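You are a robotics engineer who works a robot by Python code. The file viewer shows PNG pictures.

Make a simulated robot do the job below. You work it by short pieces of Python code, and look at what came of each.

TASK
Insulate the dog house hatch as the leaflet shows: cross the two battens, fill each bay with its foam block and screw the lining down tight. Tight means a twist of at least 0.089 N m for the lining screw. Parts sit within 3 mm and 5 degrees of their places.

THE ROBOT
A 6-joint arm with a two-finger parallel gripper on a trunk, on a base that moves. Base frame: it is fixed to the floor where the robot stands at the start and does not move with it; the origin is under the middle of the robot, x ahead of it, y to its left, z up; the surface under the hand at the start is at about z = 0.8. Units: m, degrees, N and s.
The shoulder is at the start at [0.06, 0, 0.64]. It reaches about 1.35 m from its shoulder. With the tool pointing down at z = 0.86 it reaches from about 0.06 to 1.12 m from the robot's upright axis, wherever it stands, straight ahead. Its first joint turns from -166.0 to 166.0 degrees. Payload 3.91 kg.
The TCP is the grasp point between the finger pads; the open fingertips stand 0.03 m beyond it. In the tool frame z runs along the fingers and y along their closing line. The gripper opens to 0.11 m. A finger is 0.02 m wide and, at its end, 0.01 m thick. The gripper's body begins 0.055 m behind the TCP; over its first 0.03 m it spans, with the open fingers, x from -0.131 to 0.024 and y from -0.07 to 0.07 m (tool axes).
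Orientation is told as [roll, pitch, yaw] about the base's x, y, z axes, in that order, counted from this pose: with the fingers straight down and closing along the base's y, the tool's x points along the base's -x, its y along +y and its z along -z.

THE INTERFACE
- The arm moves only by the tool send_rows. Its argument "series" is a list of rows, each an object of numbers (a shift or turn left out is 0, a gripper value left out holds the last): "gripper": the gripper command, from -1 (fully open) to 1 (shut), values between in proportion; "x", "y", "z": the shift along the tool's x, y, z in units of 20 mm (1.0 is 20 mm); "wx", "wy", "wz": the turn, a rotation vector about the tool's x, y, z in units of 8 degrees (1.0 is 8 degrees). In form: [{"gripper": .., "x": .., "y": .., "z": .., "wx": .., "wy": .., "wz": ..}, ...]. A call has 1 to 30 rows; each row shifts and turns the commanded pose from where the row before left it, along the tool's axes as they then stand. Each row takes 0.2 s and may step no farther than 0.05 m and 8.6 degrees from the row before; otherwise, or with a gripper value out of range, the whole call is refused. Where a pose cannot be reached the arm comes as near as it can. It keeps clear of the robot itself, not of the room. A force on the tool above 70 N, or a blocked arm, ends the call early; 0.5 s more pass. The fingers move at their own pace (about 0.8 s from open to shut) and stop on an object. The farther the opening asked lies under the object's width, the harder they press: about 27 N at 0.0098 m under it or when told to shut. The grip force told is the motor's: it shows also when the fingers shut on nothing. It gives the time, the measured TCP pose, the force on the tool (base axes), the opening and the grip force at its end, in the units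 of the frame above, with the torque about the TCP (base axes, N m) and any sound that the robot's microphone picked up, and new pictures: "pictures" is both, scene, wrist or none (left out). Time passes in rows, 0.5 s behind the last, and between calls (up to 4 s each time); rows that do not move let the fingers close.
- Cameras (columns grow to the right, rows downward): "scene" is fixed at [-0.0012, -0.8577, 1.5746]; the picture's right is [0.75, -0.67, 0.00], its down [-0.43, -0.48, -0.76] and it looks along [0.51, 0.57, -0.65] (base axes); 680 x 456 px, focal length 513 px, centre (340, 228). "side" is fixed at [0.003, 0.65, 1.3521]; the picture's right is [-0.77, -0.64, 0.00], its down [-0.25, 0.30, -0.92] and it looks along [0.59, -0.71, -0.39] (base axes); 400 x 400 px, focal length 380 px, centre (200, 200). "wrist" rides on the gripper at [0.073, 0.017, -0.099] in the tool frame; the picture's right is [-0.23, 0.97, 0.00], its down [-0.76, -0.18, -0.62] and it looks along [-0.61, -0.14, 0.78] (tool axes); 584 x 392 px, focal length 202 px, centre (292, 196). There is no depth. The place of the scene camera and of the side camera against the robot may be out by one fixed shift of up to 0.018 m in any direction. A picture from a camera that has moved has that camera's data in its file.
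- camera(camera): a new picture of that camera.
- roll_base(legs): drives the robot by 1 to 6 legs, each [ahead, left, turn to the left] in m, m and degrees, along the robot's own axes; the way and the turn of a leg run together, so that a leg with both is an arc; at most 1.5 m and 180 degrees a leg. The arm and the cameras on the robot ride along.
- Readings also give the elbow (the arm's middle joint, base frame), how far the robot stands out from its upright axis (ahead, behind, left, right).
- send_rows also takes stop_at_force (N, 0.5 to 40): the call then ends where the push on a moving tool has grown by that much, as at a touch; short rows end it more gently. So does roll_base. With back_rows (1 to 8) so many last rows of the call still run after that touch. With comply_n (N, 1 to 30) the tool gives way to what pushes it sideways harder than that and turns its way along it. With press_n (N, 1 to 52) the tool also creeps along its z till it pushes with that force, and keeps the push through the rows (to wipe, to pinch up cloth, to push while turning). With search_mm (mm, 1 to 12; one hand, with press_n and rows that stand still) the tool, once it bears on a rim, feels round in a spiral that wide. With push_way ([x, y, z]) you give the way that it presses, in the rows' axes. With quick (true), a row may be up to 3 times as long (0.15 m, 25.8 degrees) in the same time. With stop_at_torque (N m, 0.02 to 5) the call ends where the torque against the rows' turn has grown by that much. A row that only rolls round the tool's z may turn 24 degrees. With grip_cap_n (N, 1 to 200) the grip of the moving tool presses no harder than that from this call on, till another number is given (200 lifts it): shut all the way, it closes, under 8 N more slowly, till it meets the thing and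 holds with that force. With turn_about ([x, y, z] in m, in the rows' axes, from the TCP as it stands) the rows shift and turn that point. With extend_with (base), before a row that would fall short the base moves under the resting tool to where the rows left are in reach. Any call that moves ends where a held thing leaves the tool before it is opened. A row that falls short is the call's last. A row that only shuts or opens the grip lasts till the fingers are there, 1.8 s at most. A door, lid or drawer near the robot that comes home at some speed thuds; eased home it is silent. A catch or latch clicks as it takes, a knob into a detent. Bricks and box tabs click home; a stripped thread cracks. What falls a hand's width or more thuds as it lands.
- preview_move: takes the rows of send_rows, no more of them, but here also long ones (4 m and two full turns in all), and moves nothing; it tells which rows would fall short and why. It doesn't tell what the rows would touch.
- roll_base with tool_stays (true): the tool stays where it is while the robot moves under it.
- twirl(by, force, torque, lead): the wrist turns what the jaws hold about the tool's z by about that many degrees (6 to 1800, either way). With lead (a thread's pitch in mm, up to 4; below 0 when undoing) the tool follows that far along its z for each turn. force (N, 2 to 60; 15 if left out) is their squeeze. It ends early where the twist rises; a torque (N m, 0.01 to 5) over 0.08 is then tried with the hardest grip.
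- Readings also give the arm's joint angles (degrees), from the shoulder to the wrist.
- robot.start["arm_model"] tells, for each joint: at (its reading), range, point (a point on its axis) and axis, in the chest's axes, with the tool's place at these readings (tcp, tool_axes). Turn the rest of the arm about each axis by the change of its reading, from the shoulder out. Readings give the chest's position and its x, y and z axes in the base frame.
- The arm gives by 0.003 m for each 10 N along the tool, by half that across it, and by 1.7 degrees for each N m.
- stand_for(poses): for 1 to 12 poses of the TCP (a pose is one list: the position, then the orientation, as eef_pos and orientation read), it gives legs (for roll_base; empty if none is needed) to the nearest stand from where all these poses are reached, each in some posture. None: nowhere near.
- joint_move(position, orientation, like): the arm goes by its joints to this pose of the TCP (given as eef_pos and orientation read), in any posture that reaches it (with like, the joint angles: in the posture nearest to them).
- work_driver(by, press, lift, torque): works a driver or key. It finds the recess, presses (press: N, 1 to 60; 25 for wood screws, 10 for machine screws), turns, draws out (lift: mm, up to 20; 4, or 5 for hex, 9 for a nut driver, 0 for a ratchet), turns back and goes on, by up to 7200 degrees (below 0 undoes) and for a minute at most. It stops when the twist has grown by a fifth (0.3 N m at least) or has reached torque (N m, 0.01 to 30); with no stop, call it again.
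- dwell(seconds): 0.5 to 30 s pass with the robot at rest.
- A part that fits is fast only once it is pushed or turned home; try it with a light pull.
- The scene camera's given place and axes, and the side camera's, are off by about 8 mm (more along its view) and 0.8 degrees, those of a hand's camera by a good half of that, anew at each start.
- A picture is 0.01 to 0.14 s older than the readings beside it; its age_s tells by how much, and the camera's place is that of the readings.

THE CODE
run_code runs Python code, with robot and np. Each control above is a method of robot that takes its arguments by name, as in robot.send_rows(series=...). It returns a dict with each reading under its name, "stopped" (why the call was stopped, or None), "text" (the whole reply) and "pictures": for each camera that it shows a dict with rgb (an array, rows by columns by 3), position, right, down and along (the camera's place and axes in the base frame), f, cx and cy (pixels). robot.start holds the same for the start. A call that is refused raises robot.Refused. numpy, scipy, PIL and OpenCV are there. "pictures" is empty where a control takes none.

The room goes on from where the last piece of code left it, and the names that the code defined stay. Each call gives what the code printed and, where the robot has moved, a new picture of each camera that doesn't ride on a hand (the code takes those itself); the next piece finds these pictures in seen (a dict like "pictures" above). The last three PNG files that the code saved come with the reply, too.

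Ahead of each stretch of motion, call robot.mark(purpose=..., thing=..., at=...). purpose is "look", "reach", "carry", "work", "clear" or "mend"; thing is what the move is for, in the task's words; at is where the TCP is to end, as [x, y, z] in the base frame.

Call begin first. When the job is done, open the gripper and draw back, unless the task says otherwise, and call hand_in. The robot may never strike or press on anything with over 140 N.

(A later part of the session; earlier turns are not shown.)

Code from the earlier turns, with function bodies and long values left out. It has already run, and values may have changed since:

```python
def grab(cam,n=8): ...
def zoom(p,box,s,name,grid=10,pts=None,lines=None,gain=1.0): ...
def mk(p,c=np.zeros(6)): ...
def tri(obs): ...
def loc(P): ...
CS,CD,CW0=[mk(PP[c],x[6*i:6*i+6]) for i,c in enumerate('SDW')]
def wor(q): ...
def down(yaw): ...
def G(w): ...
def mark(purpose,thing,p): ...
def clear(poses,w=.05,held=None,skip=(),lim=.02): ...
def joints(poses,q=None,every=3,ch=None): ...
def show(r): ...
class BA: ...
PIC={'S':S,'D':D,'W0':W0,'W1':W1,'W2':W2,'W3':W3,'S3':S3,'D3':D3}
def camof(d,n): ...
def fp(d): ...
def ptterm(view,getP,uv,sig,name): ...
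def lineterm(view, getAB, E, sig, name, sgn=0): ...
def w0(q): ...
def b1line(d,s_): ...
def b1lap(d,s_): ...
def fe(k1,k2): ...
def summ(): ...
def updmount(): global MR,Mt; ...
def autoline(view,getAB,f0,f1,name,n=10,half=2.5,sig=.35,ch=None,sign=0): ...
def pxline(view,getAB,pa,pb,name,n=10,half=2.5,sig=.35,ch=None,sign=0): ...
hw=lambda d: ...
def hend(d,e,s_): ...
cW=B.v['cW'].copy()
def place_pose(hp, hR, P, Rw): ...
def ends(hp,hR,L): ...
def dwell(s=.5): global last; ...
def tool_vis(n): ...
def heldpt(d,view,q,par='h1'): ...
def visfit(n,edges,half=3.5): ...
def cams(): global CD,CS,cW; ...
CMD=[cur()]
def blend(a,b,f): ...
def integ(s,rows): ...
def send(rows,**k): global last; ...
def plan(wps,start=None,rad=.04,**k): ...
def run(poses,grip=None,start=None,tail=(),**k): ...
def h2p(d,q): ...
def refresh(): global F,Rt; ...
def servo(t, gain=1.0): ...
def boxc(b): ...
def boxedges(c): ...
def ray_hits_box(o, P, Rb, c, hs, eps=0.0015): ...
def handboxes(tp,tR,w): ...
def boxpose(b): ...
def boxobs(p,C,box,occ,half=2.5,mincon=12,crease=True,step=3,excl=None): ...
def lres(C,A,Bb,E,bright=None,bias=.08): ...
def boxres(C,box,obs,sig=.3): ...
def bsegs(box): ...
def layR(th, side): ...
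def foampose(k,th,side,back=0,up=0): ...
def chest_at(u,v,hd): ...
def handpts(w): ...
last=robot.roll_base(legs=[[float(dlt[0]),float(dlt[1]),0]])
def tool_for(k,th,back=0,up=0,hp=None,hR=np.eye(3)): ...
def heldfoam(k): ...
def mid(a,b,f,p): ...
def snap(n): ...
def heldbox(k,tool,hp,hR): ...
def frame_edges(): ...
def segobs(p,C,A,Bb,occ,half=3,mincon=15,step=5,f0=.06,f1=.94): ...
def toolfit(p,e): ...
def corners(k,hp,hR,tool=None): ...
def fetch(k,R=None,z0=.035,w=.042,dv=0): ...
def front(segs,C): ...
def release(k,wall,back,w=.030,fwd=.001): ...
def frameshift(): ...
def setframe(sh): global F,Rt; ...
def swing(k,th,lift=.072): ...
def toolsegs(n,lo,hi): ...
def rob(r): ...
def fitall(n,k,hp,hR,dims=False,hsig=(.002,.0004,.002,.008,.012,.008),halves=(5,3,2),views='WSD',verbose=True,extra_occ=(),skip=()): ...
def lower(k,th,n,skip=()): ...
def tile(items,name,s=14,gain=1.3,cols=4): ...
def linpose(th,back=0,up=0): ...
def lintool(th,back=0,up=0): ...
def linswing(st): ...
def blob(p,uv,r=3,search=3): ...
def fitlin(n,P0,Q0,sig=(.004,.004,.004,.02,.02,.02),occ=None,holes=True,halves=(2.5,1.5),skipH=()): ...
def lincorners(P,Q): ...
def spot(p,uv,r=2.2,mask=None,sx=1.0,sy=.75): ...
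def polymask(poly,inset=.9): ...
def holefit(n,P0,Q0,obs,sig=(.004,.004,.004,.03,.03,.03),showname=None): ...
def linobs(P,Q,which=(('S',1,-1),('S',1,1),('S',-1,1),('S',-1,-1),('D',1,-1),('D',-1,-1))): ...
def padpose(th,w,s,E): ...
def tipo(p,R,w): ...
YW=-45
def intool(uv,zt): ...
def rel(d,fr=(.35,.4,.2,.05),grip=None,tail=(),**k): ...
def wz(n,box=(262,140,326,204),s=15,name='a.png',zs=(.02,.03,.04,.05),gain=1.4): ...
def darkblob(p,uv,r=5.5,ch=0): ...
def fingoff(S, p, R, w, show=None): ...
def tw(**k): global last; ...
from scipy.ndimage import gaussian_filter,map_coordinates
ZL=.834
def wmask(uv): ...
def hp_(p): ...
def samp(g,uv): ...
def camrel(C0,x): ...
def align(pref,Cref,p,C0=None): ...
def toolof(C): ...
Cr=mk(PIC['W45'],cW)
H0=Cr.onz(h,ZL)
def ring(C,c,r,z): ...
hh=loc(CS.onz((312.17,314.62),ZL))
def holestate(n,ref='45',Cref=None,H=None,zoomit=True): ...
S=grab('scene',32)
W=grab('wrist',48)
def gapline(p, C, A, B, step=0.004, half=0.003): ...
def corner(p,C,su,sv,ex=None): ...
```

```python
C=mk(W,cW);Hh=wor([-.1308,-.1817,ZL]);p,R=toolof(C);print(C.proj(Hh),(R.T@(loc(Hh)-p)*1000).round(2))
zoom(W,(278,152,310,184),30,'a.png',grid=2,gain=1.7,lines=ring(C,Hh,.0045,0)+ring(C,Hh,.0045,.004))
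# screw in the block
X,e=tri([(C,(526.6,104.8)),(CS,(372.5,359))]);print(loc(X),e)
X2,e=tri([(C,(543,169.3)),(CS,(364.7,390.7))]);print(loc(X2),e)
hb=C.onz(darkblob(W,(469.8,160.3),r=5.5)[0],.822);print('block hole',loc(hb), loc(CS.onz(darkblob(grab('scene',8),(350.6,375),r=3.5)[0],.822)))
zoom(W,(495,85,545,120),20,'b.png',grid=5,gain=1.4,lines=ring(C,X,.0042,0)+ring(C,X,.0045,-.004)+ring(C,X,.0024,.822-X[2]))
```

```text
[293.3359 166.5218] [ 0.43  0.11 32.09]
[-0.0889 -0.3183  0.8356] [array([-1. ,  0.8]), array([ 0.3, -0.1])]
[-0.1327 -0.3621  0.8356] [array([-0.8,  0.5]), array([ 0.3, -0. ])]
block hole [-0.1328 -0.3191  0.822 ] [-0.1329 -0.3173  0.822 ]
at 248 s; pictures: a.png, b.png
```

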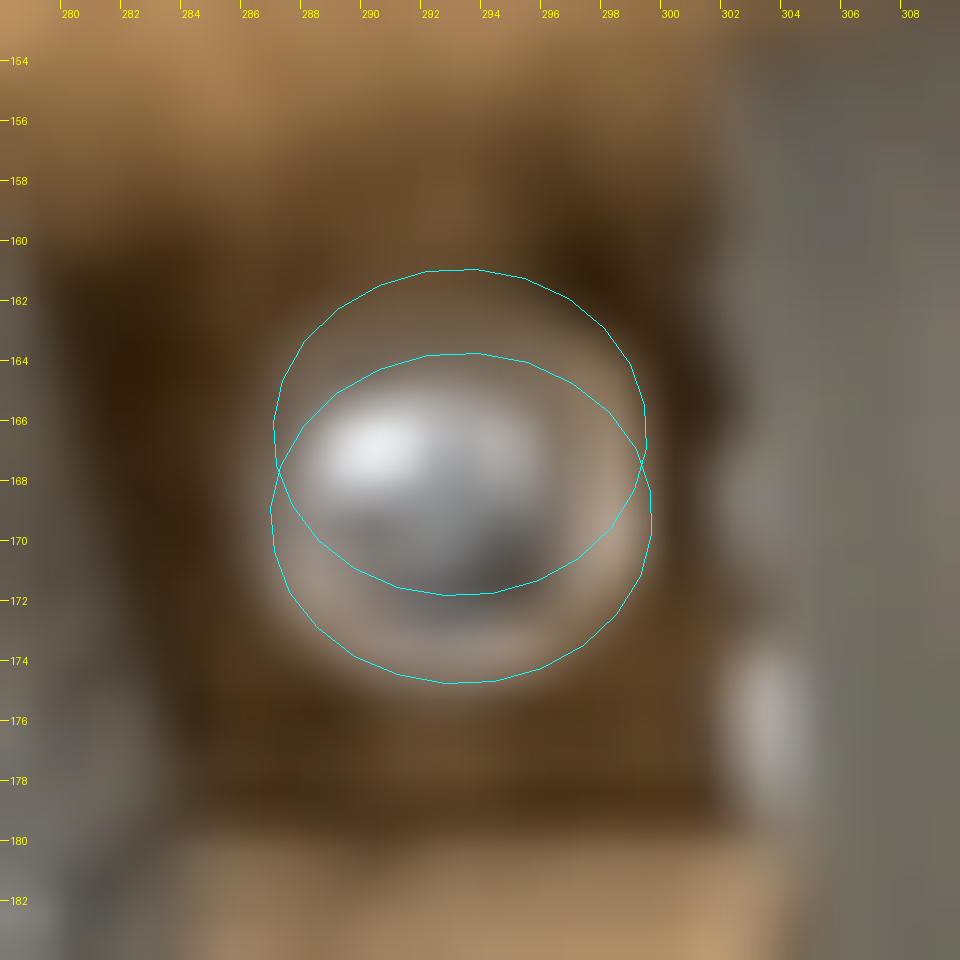

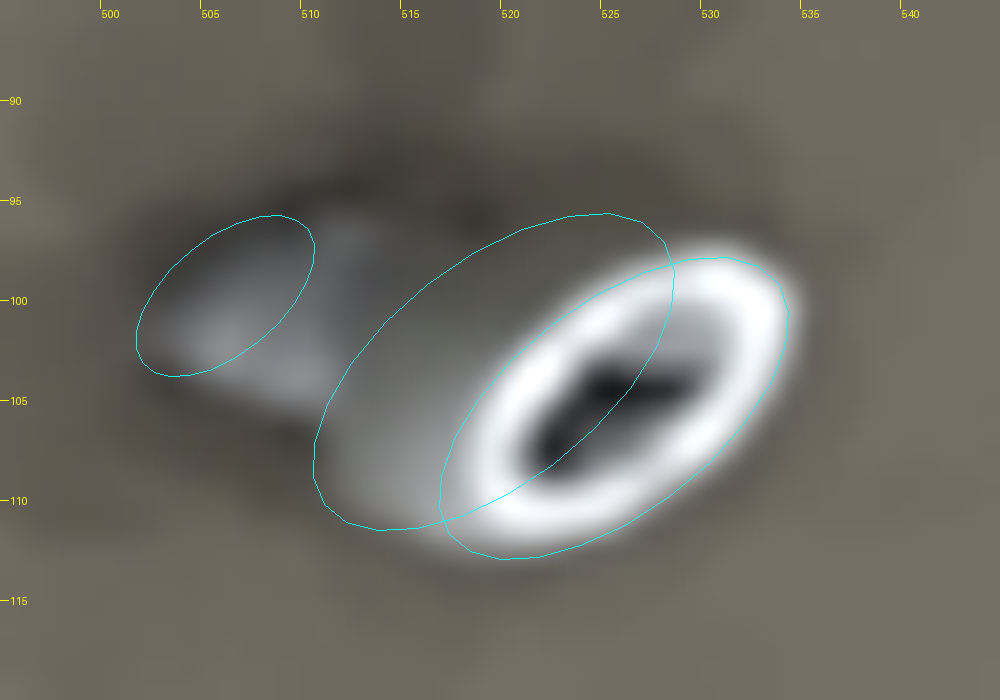

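```python
r=tw(by=600,force=20,lead=.8,torque=.13)
print(r['text'])
snap('52'); W=grab('wrist',32)
zoom(W,(262,140,332,200),14,'c.png',grid=5,gain=1.5)
```

```text
stop: it turns too hard, or the strokes slip, at about 0.11 N m | t 289.3 | uvz [-0.1311 -0.1826  0.8661] (read [-0.1297 -0.1805  0.8661] ) rpy [   0.6     0.29 -129.31] | F [ 0.4  0.6 -0.1] T [ 0.033 -0.014 -0.01 ] | w 0.0144 0.0 | q [62.3, 14.1, 0.0, 94.3, 0.7, 71.0, 77.3]
   > mean force: [-0.16, 0.22, -0.09]
   > fingers rolled: 477.0
   > strokes: 5
   > stopped: it turns too hard, or the strokes slip, at about 0.11 N m
time: 289.3
eef_pos: [0.3557, -0.3752, 0.8661]
orientation: [0.5, 0.5, -139.8]
ft_force: [0.5, 0.5, -0.1]
mean force: [-0.16, 0.22, -0.09]
wrist_torque: [0.03, -0.02, -0.01]
gripper_width: 0.0144
finger_force: 0.0
joint angles: [62.3, 14.1, 0.0, 94.3, 0.7, 71.0, 77.3]
elbow: [0.1052, 0.0998, 1.203]
robot x, y, heading: [-0.0446, 0.2671, -0.1]
stands out: [0.493, 0.305, 0.305, 0.764]
chest position: [0.0141, 0.2661, 0.6398]
chest axes: [[1.0, -0.0011, -0.0024], [0.0012, 1.0, 0.0029], [0.0024, -0.0029, 1.0]]
fingers rolled: 477.0
strokes: 5
stopped: it turns too hard, or the strokes slip, at about 0.11 N m
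at 289 s; pictures: scene, side, c.png
```

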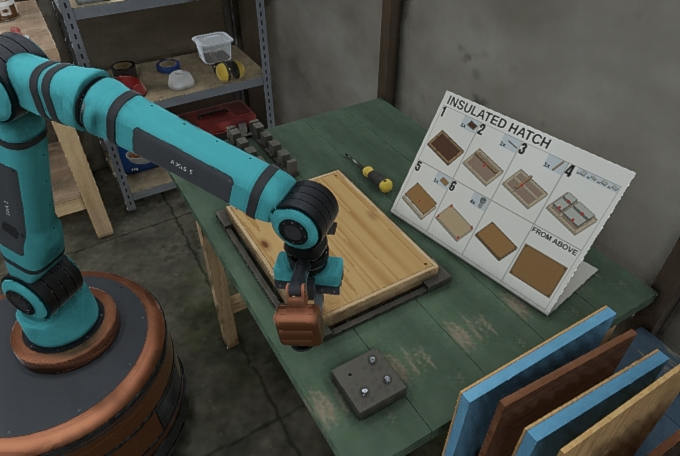

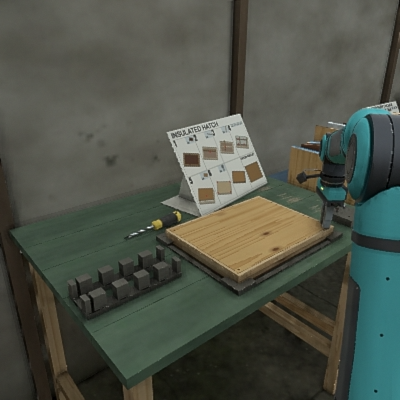

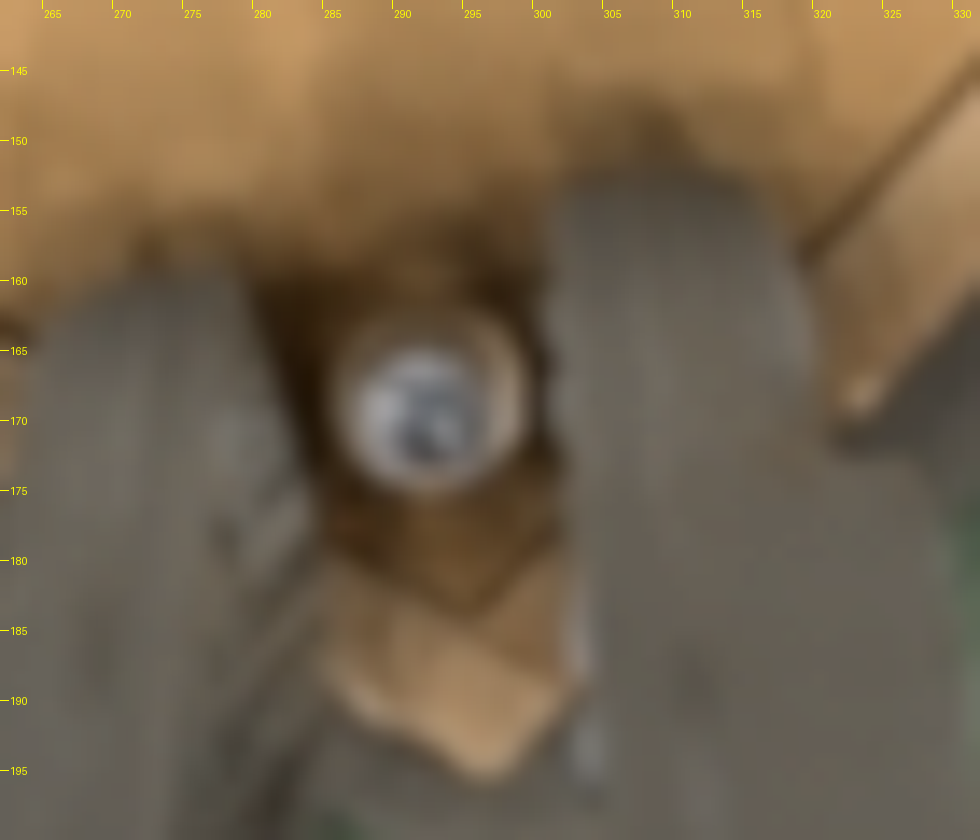

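```python
Cb=mk(W,cW);Wb=W
send([{'z':.025}]*6,stop_at_force=1.5)
W=grab('wrist',16);C,cc,m=align(Wb,Cb,W);print(cc,(toolof(C)[0]-toolof(Cb)[0])*1000)
zoom(W,(262,140,332,200),14,'c.png',grid=5,gain=1.5)
```

```text
stop: stopped in row 5: the force on the tool changed by as much as was asked; the commanded pose now lies on the row's line, as far along as the tool got | t 290.9 | uvz [-0.134  -0.1816  0.8653] (read [-0.1312 -0.1817  0.8668] ) rpy [   0.49    0.43 -129.38] | F [-0.2 -0.2 -0.6] T [-0.025  0.026 -0.02 ] | w 0.0144 0.1 | q [62.3, 14.1, 0.0, 94.5, 0.7, 70.9, 77.3]
   > stopped in row 5: the force on the tool changed by as much as was asked; the commanded pose now lies on the row's line, as far along as the tool got
0.9954167634716922 [-0.5271  0.1574 -0.9501]
at 291 s; pictures: scene, side, c.png
```

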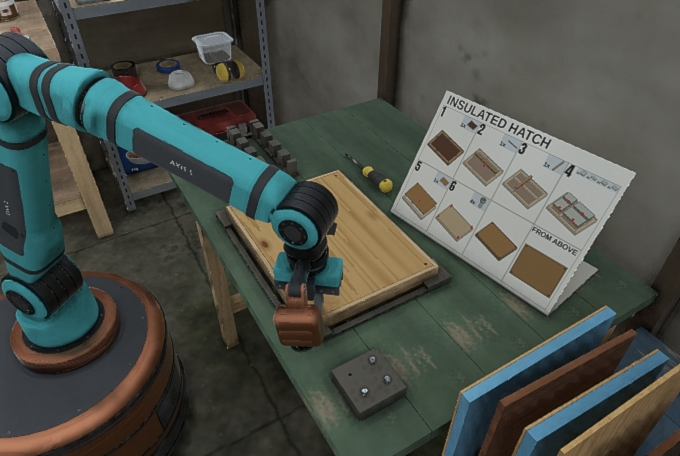

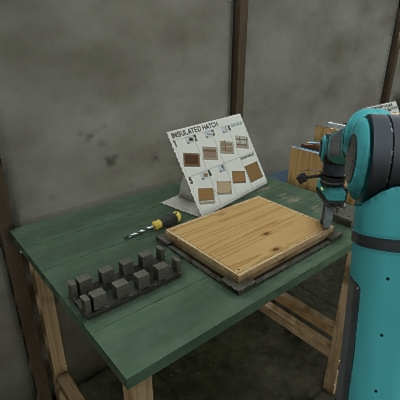

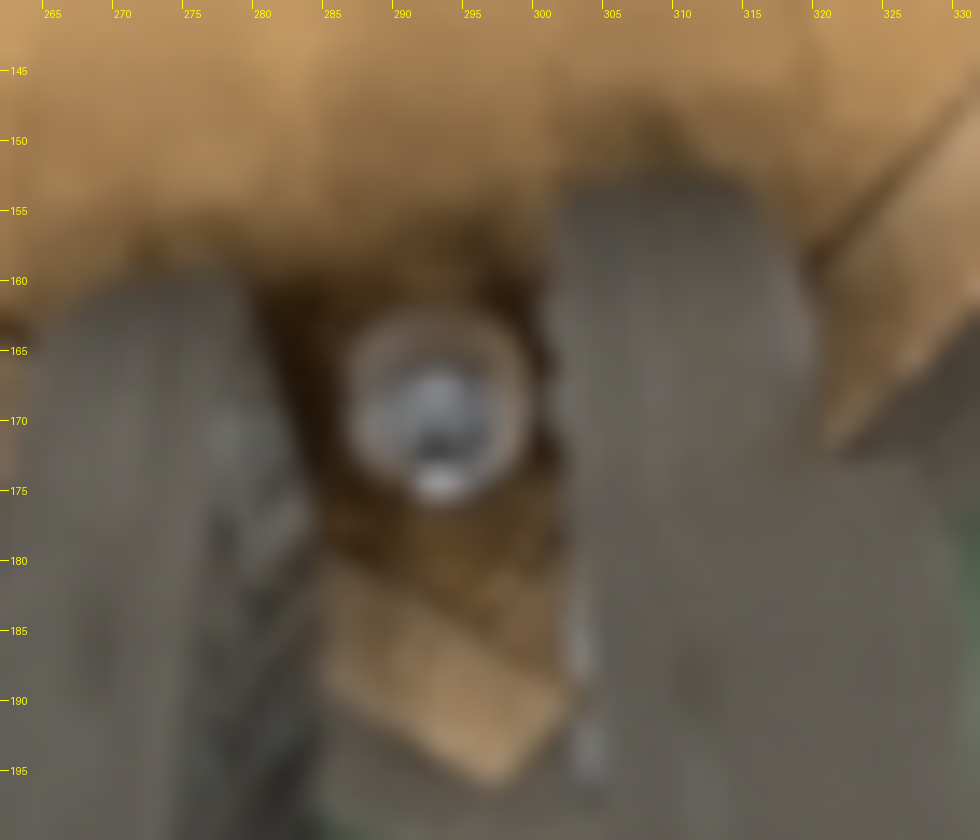

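```python
Cb=C;Wb=W
r=tw(by=120,force=30,lead=.1,torque=.14)
W=grab('wrist',16);C,cc,m=align(Wb,Cb,W);print(cc,(toolof(C)[0]-toolof(Cb)[0])*1000)
zoom(W,(262,140,332,200),14,'c.png',grid=5,gain=1.5)
```

```text
stop: None | t 305.1 | uvz [-0.1307 -0.182   0.8668] (read [-0.1303 -0.1816  0.8671] ) rpy [  0.08   0.61 170.71] | F [-0.2 -1.2  0.2] T [0.036 0.027 0.01 ] | w 0.0148 0.1 | q [62.2, 14.1, 0.0, 94.3, 0.6, 71.0, 137.3]
   > mean force: [0.09, 0.19, -0.72]
   > fingers rolled: 120.0
   > strokes: 2
0.8113791253706206 [-0.9725 -0.3582  1.1122]
at 305 s; pictures: scene, side, c.png
```

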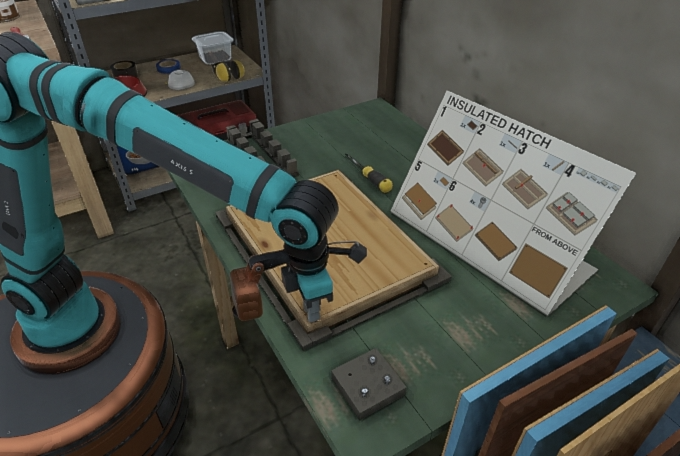

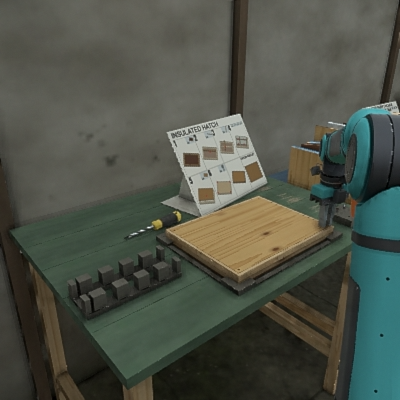

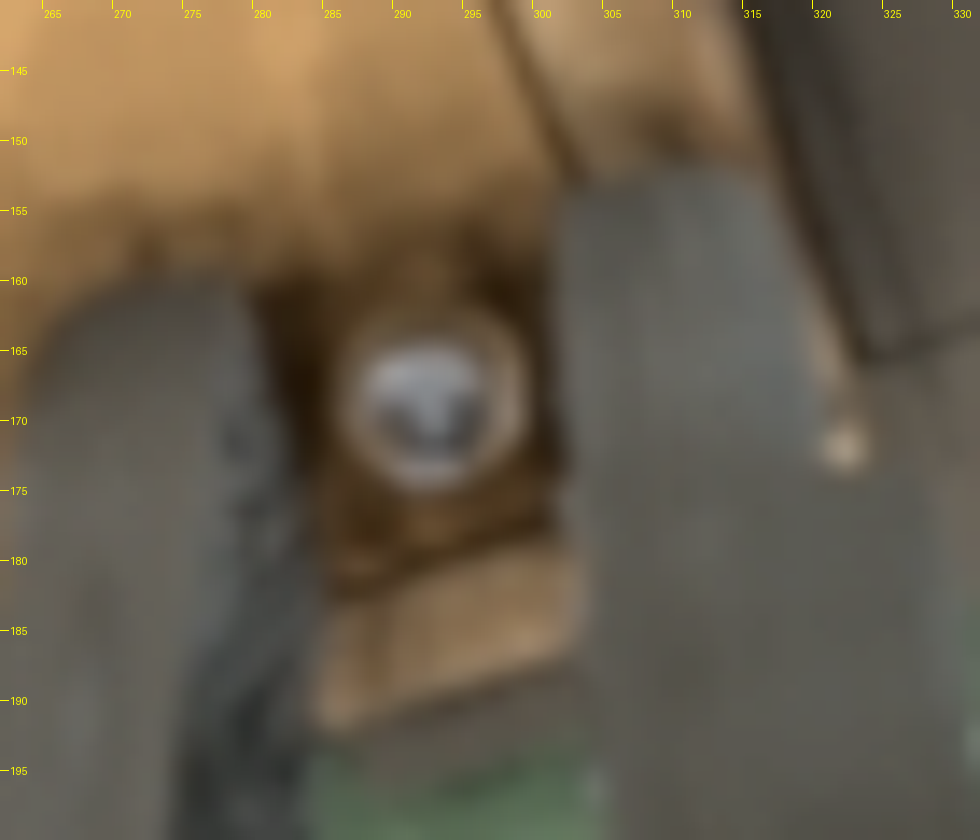

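```python
send([{'wz':-a/8} for a in (10,20,23.5,23.5,23.5,20,10,4.5)])
t,R,C=holestate('53')
```

```text
stop: None | t 307.0 | uvz [-0.1305 -0.1817  0.8661] (read [-0.1303 -0.1811  0.8666] ) rpy [  0.61  -0.34 -54.34] | F [-0.  -0.3  0.4] T [ 0.008  0.012 -0.03 ] | w 0.0148 0.1 | q [62.2, 14.1, 0.0, 94.4, 0.5, 71.1, 2.4]
   err [ 0.2  0.3 -0.7] [ 0.25 -0.11 -0.05]
53 cc 0.958 rpy [  0.34  -0.61 -54.59] hole in tool [-0.89 -0.36 31.49] px [293.12 168.62]
at 307 s; pictures: scene, side, w53.png
```

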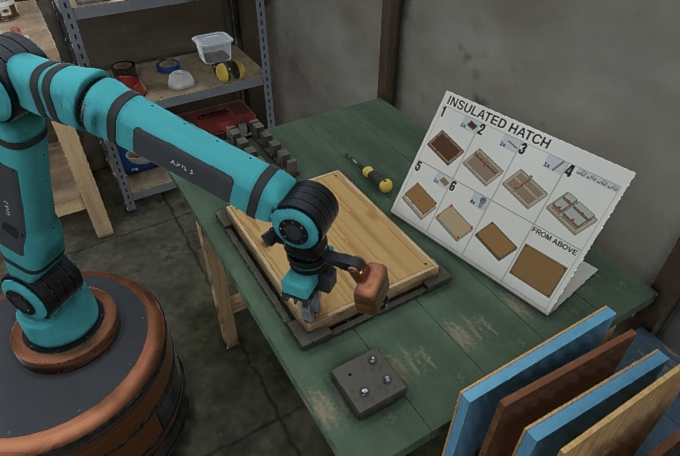

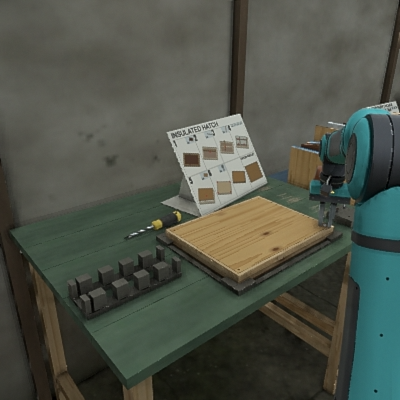

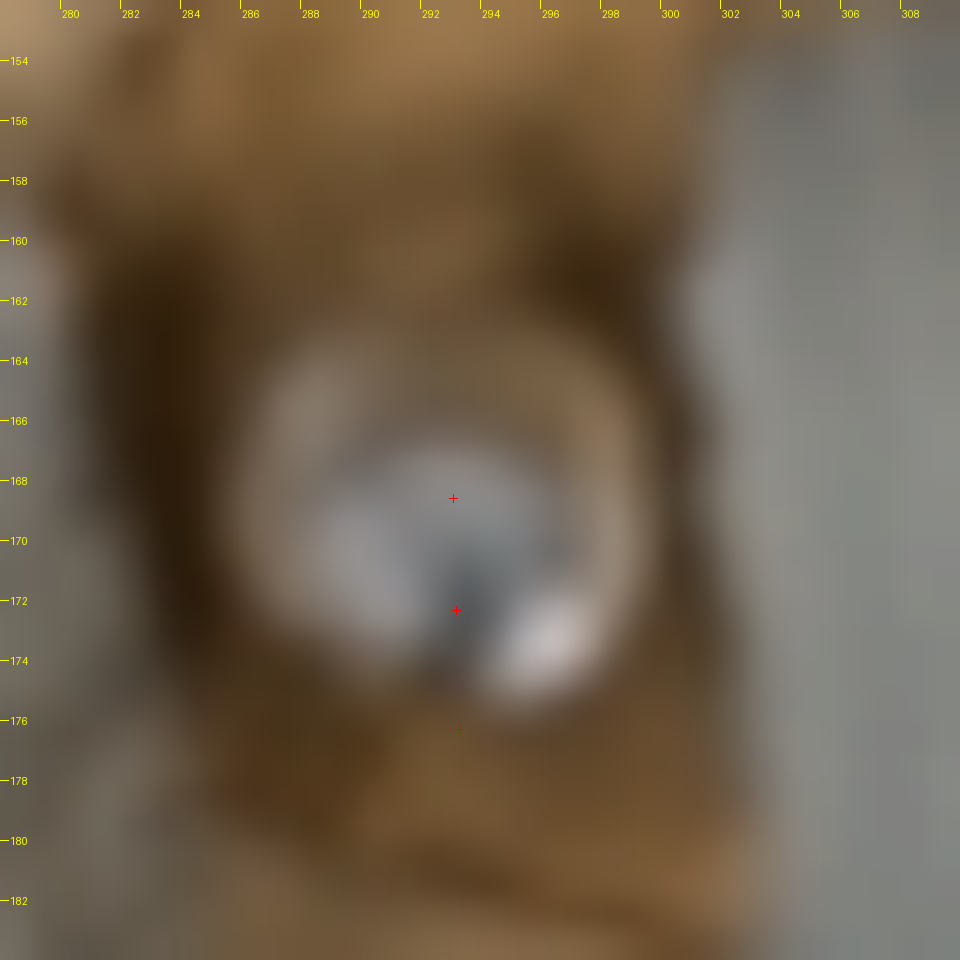

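```python
rel((-.0004,-.0004,.0014),fr=(.6,.4))
t,R,C=holestate('54',zoomit=False)
send([{'gripper':1.0},{},{}])
def tq(n=6):
    global last
    T=[];Fo=[]
    for i in range(n):
        last=robot.dwell(seconds=.5);T.append(last['wrist_torque']);Fo.append(last['mean force'])
    T=np.array(T);print('Tz',T[:,2],'mean',T.mean(0).round(3),'F',np.mean(Fo,0).round(2),'w',last['gripper_width'],last['finger_force'])
    return T[:,2].mean()
r=robot.camera(camera='wrist'); print(r.keys()); print(r['text'][:600])
```

```text
stop: None | t 307.6 | uvz [-0.1317 -0.1835  0.8639] (read [-0.13   -0.1822  0.8656] ) rpy [  0.56  -0.29 -54.56] | F [ 0.7 -0.6  0.5] T [-0.018 -0.013 -0.01 ] | w 0.0148 0.0 | q [62.3, 14.2, 0.0, 94.4, 0.5, 71.0, 2.5]
   err [-1.  -1.1 -1.4] [ 0.19 -0.   -0.25]
54 cc 0.963 rpy [  0.41  -0.59 -54.78] hole in tool [-0.21  0.64 30.55] px [294.28 168.22]
stop: None | t 308.6 | uvz [-0.1318 -0.1828  0.8651] (read [-0.1299 -0.1822  0.8657] ) rpy [  0.53  -0.18 -54.14] | F [0.1 1.6 1.7] T [ 0.026  0.025 -0.01 ] | w 0.0078 26.6 | q [62.3, 14.2, 0.0, 94.3, 0.5, 71.1, 2.0]
   > mean force: [-0.24, 0.89, 1.79]
   err [-0.8  0.   0.3] [0.21 0.09 0.24]
dict_keys(['stopped', 'text', 'taken', 'pictures'])
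taken
at 309 s; pictures: scene, side
```

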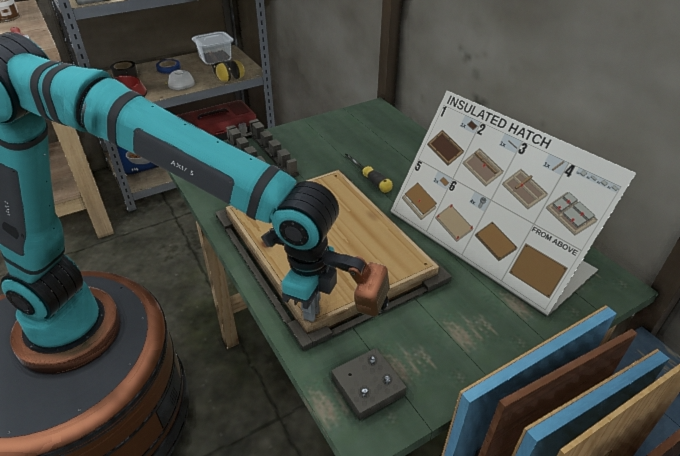

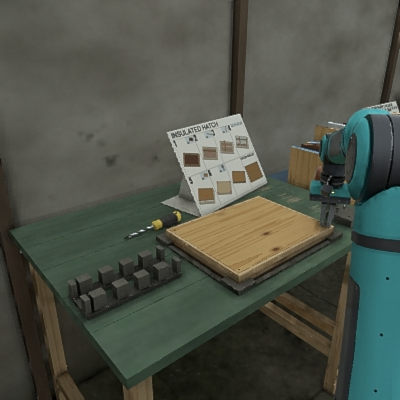

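```python
r=send([{'wz':3/8}]*14,stop_at_torque=.14)
print(r['wrist_torque']); tq(3)
```

```text
stop: stopped in row 11: the torque grew by the amount asked; the commanded pose is now the measured one | t 312.4 | uvz [-0.1319 -0.1831  0.8653] (read [-0.1308 -0.1816  0.8654] ) rpy [  0.35   0.07 -81.17] | F [-1.5 -0.3  1.1] T [ 0.034  0.037 -0.01 ] | w 0.0078 27.0 | q [62.3, 14.3, 0.0, 94.1, 0.4, 71.3, 29.3]
   > stopped in row 11: the torque grew by the amount asked; the commanded pose is now the measured one
[0.04, 0.03, -0.01]
Tz [ 0.    0.02 -0.03] mean [ 0.017  0.027 -0.003] F [-1.07  0.55  1.63] w 0.0078 27.0
at 314 s; pictures: scene, side
```

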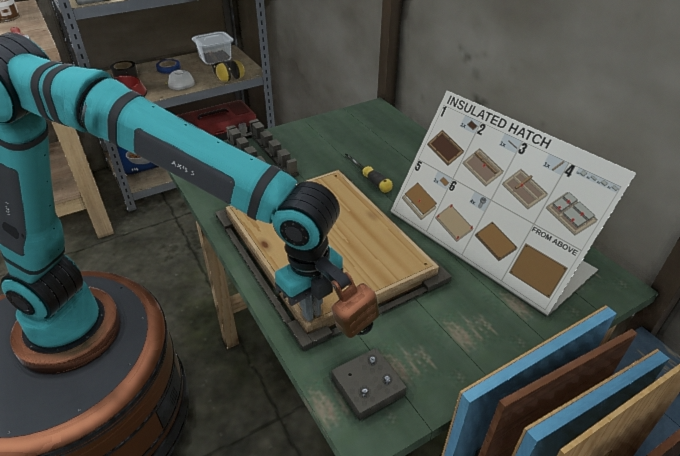

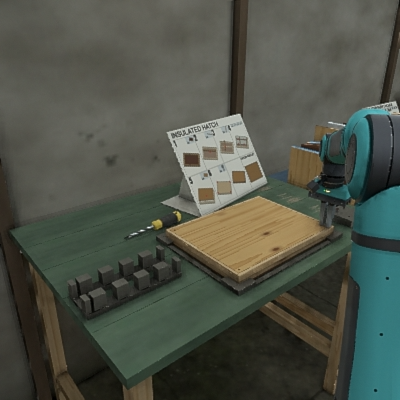

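```python
r=send([{'wz':3/8}]*3)
print(r['wrist_torque']); tq(5)
```

```text
stop: None | t 315.1 | uvz [-0.1326 -0.184   0.8641] (read [-0.131  -0.1817  0.8654] ) rpy [  0.3   -0.07 -90.21] | F [-1.9 -1.4  1.6] T [-0.031  0.055  0.11 ] | w 0.0081 27.1 | q [62.2, 14.3, 0.0, 94.2, 0.2, 71.1, 38.4]
   err [-0.6 -0.8 -1.2] [-0.2   0.04 -0.04]
[-0.02, 0.06, 0.11]
Tz [ 0.07 -0.01  0.02 -0.02  0.04] mean [-0.062  0.102  0.02 ] F [-2.83 -1.89  1.87] w 0.0081 26.9
at 318 s; pictures: scene, side
```

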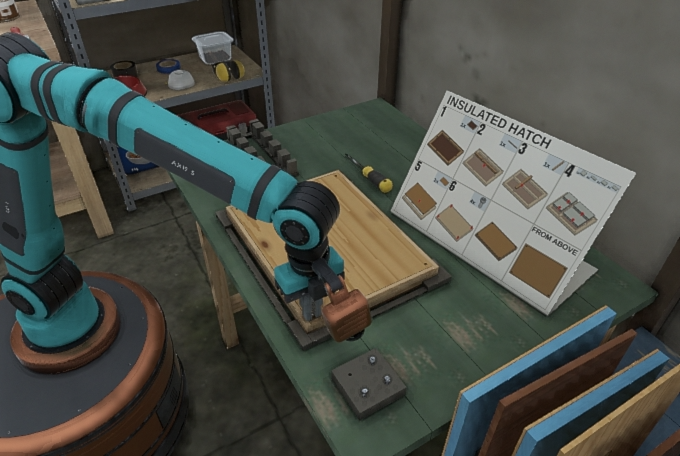

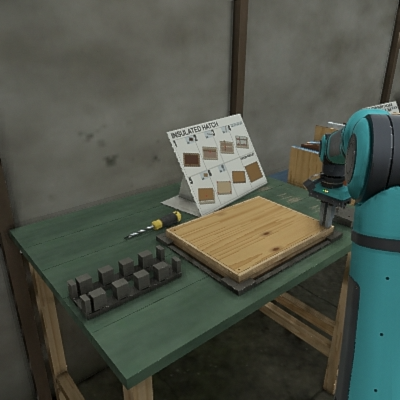

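```python
TT=[]
for i in range(4):
    r=send([{'wz':4/8},{'wz':6/8}]); TT.append(r['wrist_torque'][2])
print(TT,np.mean(TT))
```

```text
stop: None | t 318.5 | uvz [-0.1325 -0.1833  0.8641] (read [-0.1309 -0.1813  0.8654] ) rpy [   0.13    0.14 -100.37] | F [-3.1 -2.1  0.1] T [-0.054  0.071  0.03 ] | w 0.0082 26.7 | q [62.2, 14.3, 0.0, 94.1, 0.3, 71.5, 48.5]
   err [-0.5 -0.2 -1.1] [-0.01  0.18 -0.2 ]
stop: None | t 319.2 | uvz [-0.133  -0.1843  0.8662] (read [-0.1312 -0.1814  0.8654] ) rpy [   0.34   -0.01 -110.13] | F [-1.2  1.1  1. ] T [0.026 0.025 0.03 ] | w 0.0081 27.5 | q [62.3, 14.2, 0.0, 94.3, 0.4, 71.1, 58.1]
   err [-1.1 -1.1  0.9] [-0.25  0.02  0.04]
stop: None | t 320.0 | uvz [-0.1326 -0.1827  0.8647] (read [-0.1313 -0.1812  0.8654] ) rpy [   0.19    0.56 -119.92] | F [-2.   0.1  0.1] T [0.036 0.027 0.03 ] | w 0.0081 26.3 | q [62.3, 14.3, 0.0, 94.1, 0.7, 71.5, 67.8]
   err [-0.4  0.8 -0.9] [ 0.34 -0.12  0.24]
stop: None | t 321.0 | uvz [-0.1333 -0.1819  0.8647] (read [-0.1326 -0.1818  0.8657] ) rpy [   0.23    0.51 -130.35] | F [-0.9  1.7  1.5] T [-0.009  0.049 -0.01 ] | w 0.008 27.0 | q [62.4, 14.2, 0.0, 94.3, 0.7, 71.2, 78.1]
   err [-0.9  1.3 -0.5] [ 0.09 -0.14 -0.26]
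[0.03, 0.03, 0.03, -0.01] 0.02
at 321 s; pictures: scene, side
```

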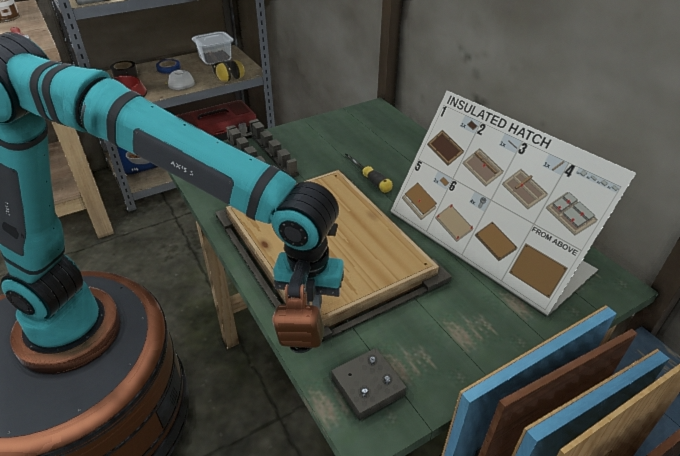

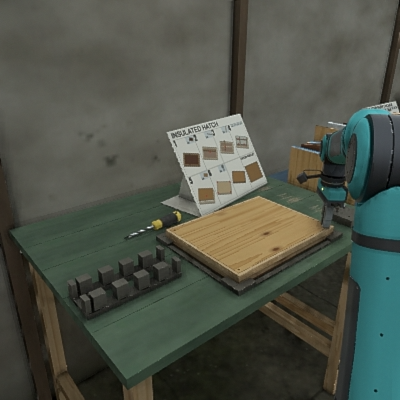

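```python
r=send([{'wz':2/8}]*8,stop_at_torque=.10)
r=send([{'wz':2/8}]*8,stop_at_torque=.125)
```

```text
stop: None | t 322.9 | uvz [-0.1328 -0.1834  0.8646] (read [-0.1324 -0.1821  0.8657] ) rpy [  -0.09    0.41 -146.52] | F [-1.9  2.2  1. ] T [-0.025  0.026  0.06 ] | w 0.0082 27.4 | q [62.3, 14.3, 0.0, 94.1, 0.6, 71.5, 94.3]
   err [-0.1 -0.5 -0.5] [ 0.12  0.12 -0.36]
stop: None | t 324.9 | uvz [-0.1319 -0.1824  0.865 ] (read [-0.1323 -0.182   0.8657] ) rpy [  -0.13    0.53 -162.32] | F [-0.3  1.1  0.9] T [0.024 0.035 0.   ] | w 0.0078 26.4 | q [62.3, 14.3, 0.0, 94.2, 0.7, 71.3, 110.1]
   err [0.7 0.6 0.1] [ 0.07 -0.09 -0.05]
at 325 s; pictures: scene, side
```

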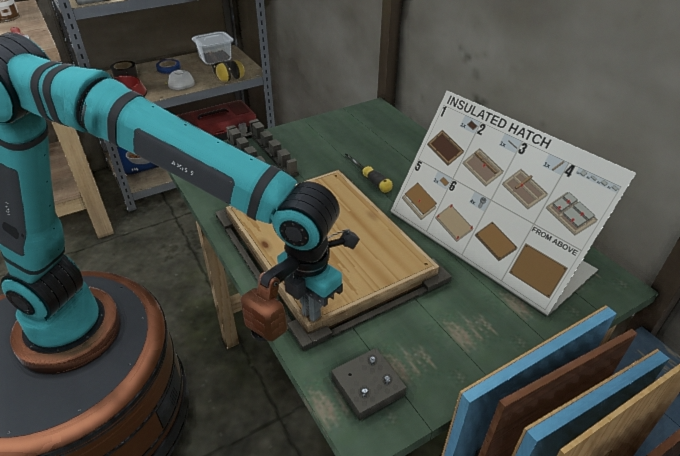

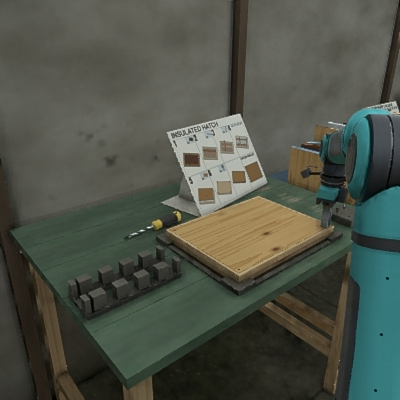

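```python
print(list(last.keys()))
for th in (.04,.06,.08):
    q0=last['joint angles'][6]
    r=send([{'wz':2/8}]*6,stop_at_torque=th); print('== thr',th,'turned',round(last['joint angles'][6]-q0,1),r['stopped'])
    if not r['stopped']: break
```

```text
['stopped', 'text', 'time', 'eef_pos', 'orientation', 'ft_force', 'wrist_torque', 'gripper_width', 'finger_force', 'joint angles', 'elbow', "joints allow a turn about the tool's z of", 'robot x, y, heading', 'stands out', 'chest position', 'chest axes', 'pictures']
stop: stopped in row 5: the torque grew by the amount asked; the commanded pose is now the measured one | t 326.2 | uvz [-0.1316 -0.183   0.8638] (read [-0.1322 -0.1819  0.8656] ) rpy [  -0.22    0.46 -168.69] | F [-0.2  1.3 -0.5] T [-0.14   0.096 -0.09 ] | w 0.0078 27.0 | q [62.3, 14.3, 0.0, 94.2, 0.7, 71.4, 116.7]
   > stopped in row 5: the torque grew by the amount asked; the commanded pose is now the measured one
== thr 0.04 turned 6.6 stopped in row 5: the torque grew by the amount asked; the commanded pose is now the measured one
stop: stopped in row 2: the torque grew by the amount asked; the commanded pose is now the measured one | t 327.1 | uvz [-0.1325 -0.1826  0.8645] (read [-0.1311 -0.1826  0.8667] ) rpy [  -0.24    0.23 -168.95] | F [-0.5  1.4  0.1] T [-0.047  0.032 -0.01 ] | w 0.0078 27.1 | q [62.3, 14.4, 0.0, 94.1, 0.5, 71.6, 116.9]
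   > stopped in row 2: the torque grew by the amount asked; the commanded pose is now the measured one
== thr 0.06 turned 0.2 stopped in row 2: the torque grew by the amount asked; the commanded pose is now the measured one
stop: stopped in row 4: the torque grew by the amount asked; the commanded pose is now the measured one | t 328.9 | uvz [-0.1315 -0.1817  0.8656] (read [-0.1309 -0.1825  0.8667] ) rpy [  -0.34   -0.06 -175.07] | F [-1.2  1.  -0.4] T [ 0.041 -0.003 -0.01 ] | w 0.0078 26.9 | q [62.2, 14.4, 0.0, 94.0, 0.4, 71.7, 123.2]
   > stopped in row 4: the torque grew by the amount asked; the commanded pose is now the measured one
== thr 0.08 turned 6.3 stopped in row 4: the torque grew by the amount asked; the commanded pose is now the measured one
at 329 s; pictures: scene, side
```

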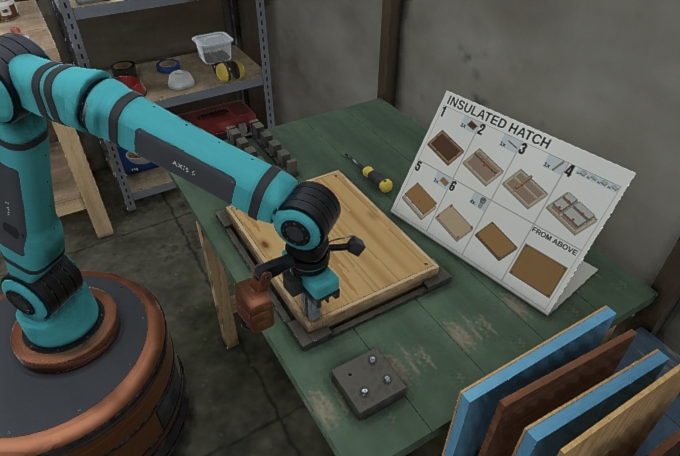

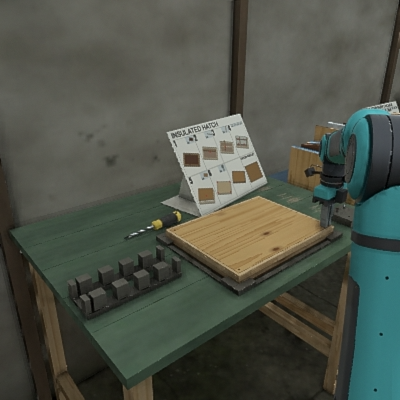

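```python
print(last['text'])
q6=last['joint angles'][6]; tot=q6-2.4; fr=np.array([10,20,23,23,23,18,8]);fr=fr/fr.sum()*tot
send([{'gripper':G(.016)}]+[{'wz':float(-a/8)} for a in fr])
t,R,C=holestate('55')
zoom(PIC['W54'],(278,152,310,184),30,'w54.png',grid=2,gain=1.7)
```

```text
time: 328.9
eef_pos: [0.3541, -0.377, 0.8667]
orientation: [-0.5, 0.1, 174.5]
ft_force: [-1.0, 1.2, -0.4]
wrist_torque: [0.04, -0.01, -0.01]
gripper_width: 0.0078
finger_force: 26.9
joint angles: [62.2, 14.4, 0.0, 94.0, 0.4, 71.7, 123.2]
elbow: [0.1043, 0.0978, 1.2033]
joints allow a turn about the tool's z of: [50.0, -290.0]
robot x, y, heading: [-0.0446, 0.2671, -0.1]
stands out: [0.5, 0.305, 0.305, 0.711]
chest position: [0.0141, 0.2662, 0.6398]
chest axes: [[1.0, -0.0011, -0.0025], [0.0012, 1.0, 0.0029], [0.0025, -0.0029, 1.0]]
stopped in row 4: the torque grew by the amount asked; the commanded pose is now the measured one
stop: None | t 331.2 | uvz [-0.1316 -0.183   0.8645] (read [-0.131  -0.1821  0.8665] ) rpy [  0.25   0.29 -54.41] | F [-1.9  1.4  1.9] T [ 0.011  0.053 -0.02 ] | w 0.0156 0.1 | q [62.2, 14.4, 0.0, 94.1, 0.2, 71.6, 2.6]
   err [-0.1 -1.3 -1.1] [ 0.04 -0.13 -0.14]
55 cc 0.96 rpy [  0.13  -0.   -54.7 ] hole in tool [-1.26  0.31 30.32] px [294.15 169.72]
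at 331 s; pictures: scene, side, w55.png, w54.png
```

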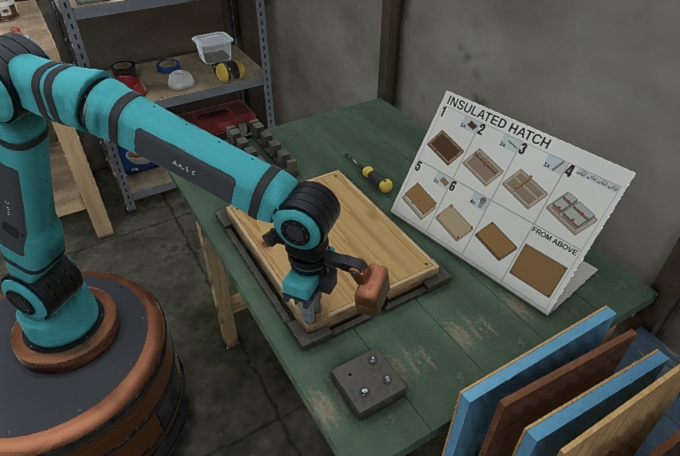

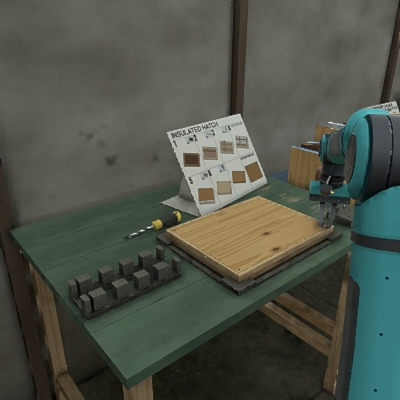

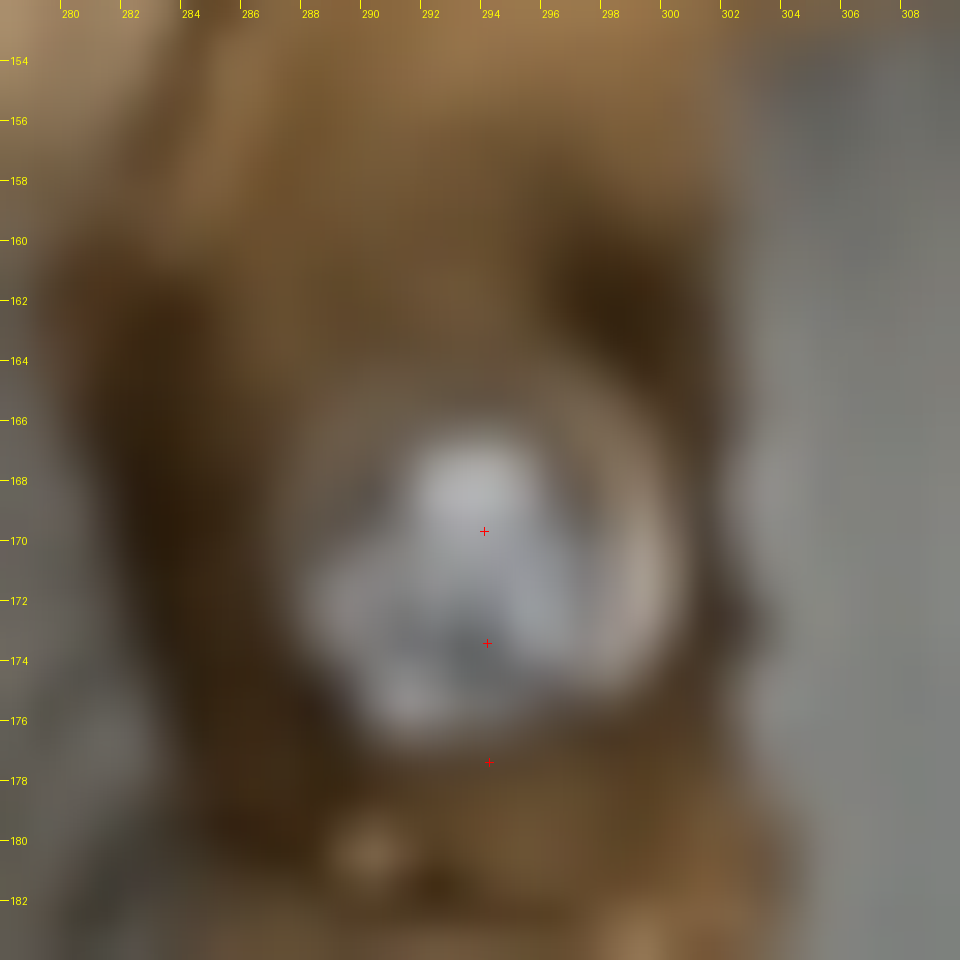

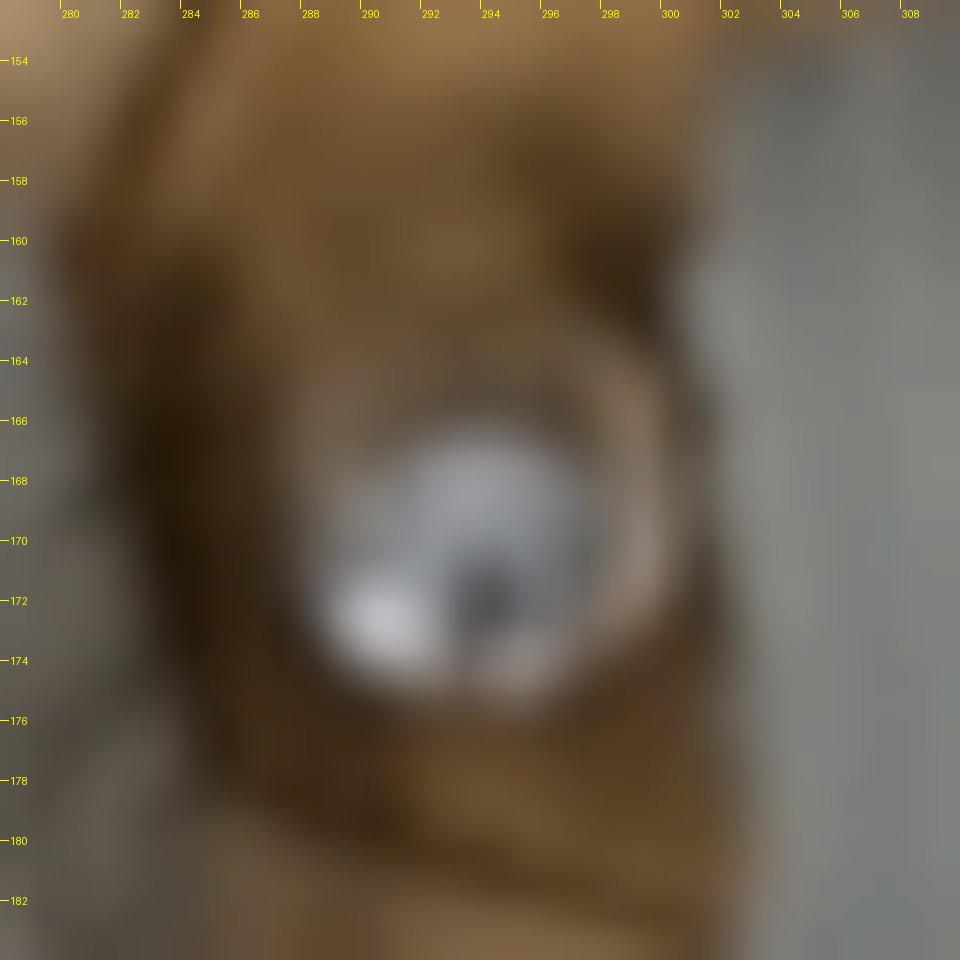

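```python
rel((-.0007,.0002,-.0009),fr=(1.,))
t,R,C=holestate('56',zoomit=False)
send([{'gripper':1.0},{},{}])
q0=last['joint angles'][6]
r=send([{'wz':a/8} for a in (5,10,10,10,10,10)],stop_at_torque=.13); print('turned',round(last['joint angles'][6]-q0,1))
```

```text
stop: None | t 331.5 | uvz [-0.1316 -0.1831  0.8645] (read [-0.1309 -0.1821  0.8665] ) rpy [  0.3    0.29 -54.59] | F [-0.3  0.7  0. ] T [ 0.    0.   -0.02] | w 0.0156 0.0 | q [62.2, 14.4, 0.0, 94.1, 0.3, 71.6, 2.7]
   err [-0.6 -0.5 -1.7] [ 0.06 -0.13 -0.28]
56 cc 0.964 rpy [  0.17   0.04 -54.84] hole in tool [-1.18  0.3  30.4 ] px [294.12 169.56]
stop: None | t 332.5 | uvz [-0.1313 -0.1832  0.8655] (read [-0.1296 -0.181   0.8653] ) rpy [  0.33   0.28 -54.58] | F [-0.6  1.5 -1.3] T [ 0.025 -0.026 -0.02 ] | w 0.0076 27.0 | q [62.2, 14.4, 0.0, 94.0, 0.3, 71.8, 2.7]
   > mean force: [-0.24, 1.45, -0.15]
   err [-0.1 -0.5 -0.2] [ 0.05 -0.12 -0.19]
stop: None | t 335.0 | uvz [-0.1316 -0.1835  0.8659] (read [-0.1303 -0.1827  0.866 ] ) rpy [   0.36    0.36 -109.5 ] | F [-0.8  0.5  1.4] T [ 0.018  0.013 -0.01 ] | w 0.0076 26.7 | q [62.3, 14.4, 0.0, 94.0, 0.5, 71.5, 57.4]
   err [-0.4 -0.7  0.3] [-0.17 -0.44 -0.05]
turned 54.7
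at 335 s; pictures: scene, side
```

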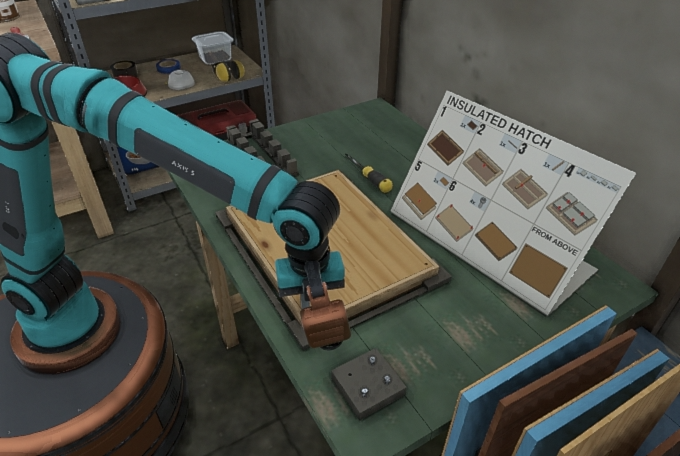

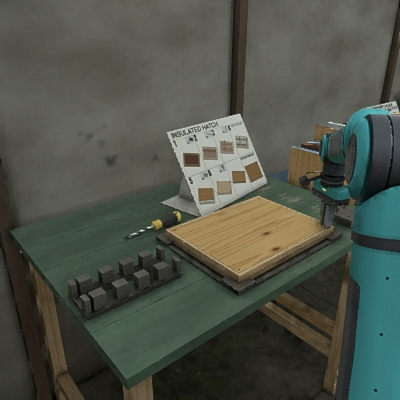

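```python
SC=[np.array(a) for a in [(-.0889,-.3180),(-.133,-.318),(-.0893,-.3617),(-.1329,-.3618)]]
def tohover(k,zt=.9):
    a=CMD[0];tgt=(np.r_[SC[k],.882],down(YW))
    d=np.r_[SC[k],0]-np.r_[a[0][:2],0];L=np.linalg.norm(d)
    ps=plan([mid(a,tgt,.05,np.r_[a[0][:2],zt]),mid(a,tgt,.98,np.r_[SC[k],zt]),tgt],rad=.025,v=.042 if L>.2 else .03,w=8)
    return ps
ps=tohover(0); clear(ps[1:],.02); joints(ps,every=0)
mark('clear','lining screw',CMD[0][0]+[0,0,.03])
send([{'gripper':G(.02)}])
mark('reach','lining screw',np.r_[SC[0],.862])
run(ps)
snap('57'); wz('57',box=(276,140,308,172),s=30,zs=(.0465,),gain=1.3)
```

```text
10 rows; near: {('tip', 'blk'): (0.012, 9)}
max step 8.3
stop: None | t 335.5 | uvz [-0.1308 -0.1837  0.8643] (read [-0.1299 -0.1824  0.8647] ) rpy [   0.18    0.29 -109.52] | F [-0.2 -0.2  0.1] T [-0.02  -0.004 -0.04 ] | w 0.0198 0.0 | q [62.3, 14.4, 0.0, 94.0, 0.5, 71.5, 57.5]
   > mean force: [-0.63, 0.16, 0.74]
   err [ 0.5 -0.7 -1.4] [-0.12 -0.12 -0.05]
stop: None | t 338.2 | uvz [-0.088  -0.3191  0.8811] (read [-0.0892 -0.3179  0.8831] ) rpy [  0.28  -0.05 -44.91] | F [ 1.2 -0.4  0.1] T [ 0.021 -0.006  0.02 ] | w 0.0198 0.0 | q [65.6, 27.2, 0.0, 73.3, 0.3, 79.4, -10.3]
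   err [ 0.9 -1.1 -0.9] [ 0.16 -0.23  0.09]
at 338 s; pictures: scene, side, a.png
```

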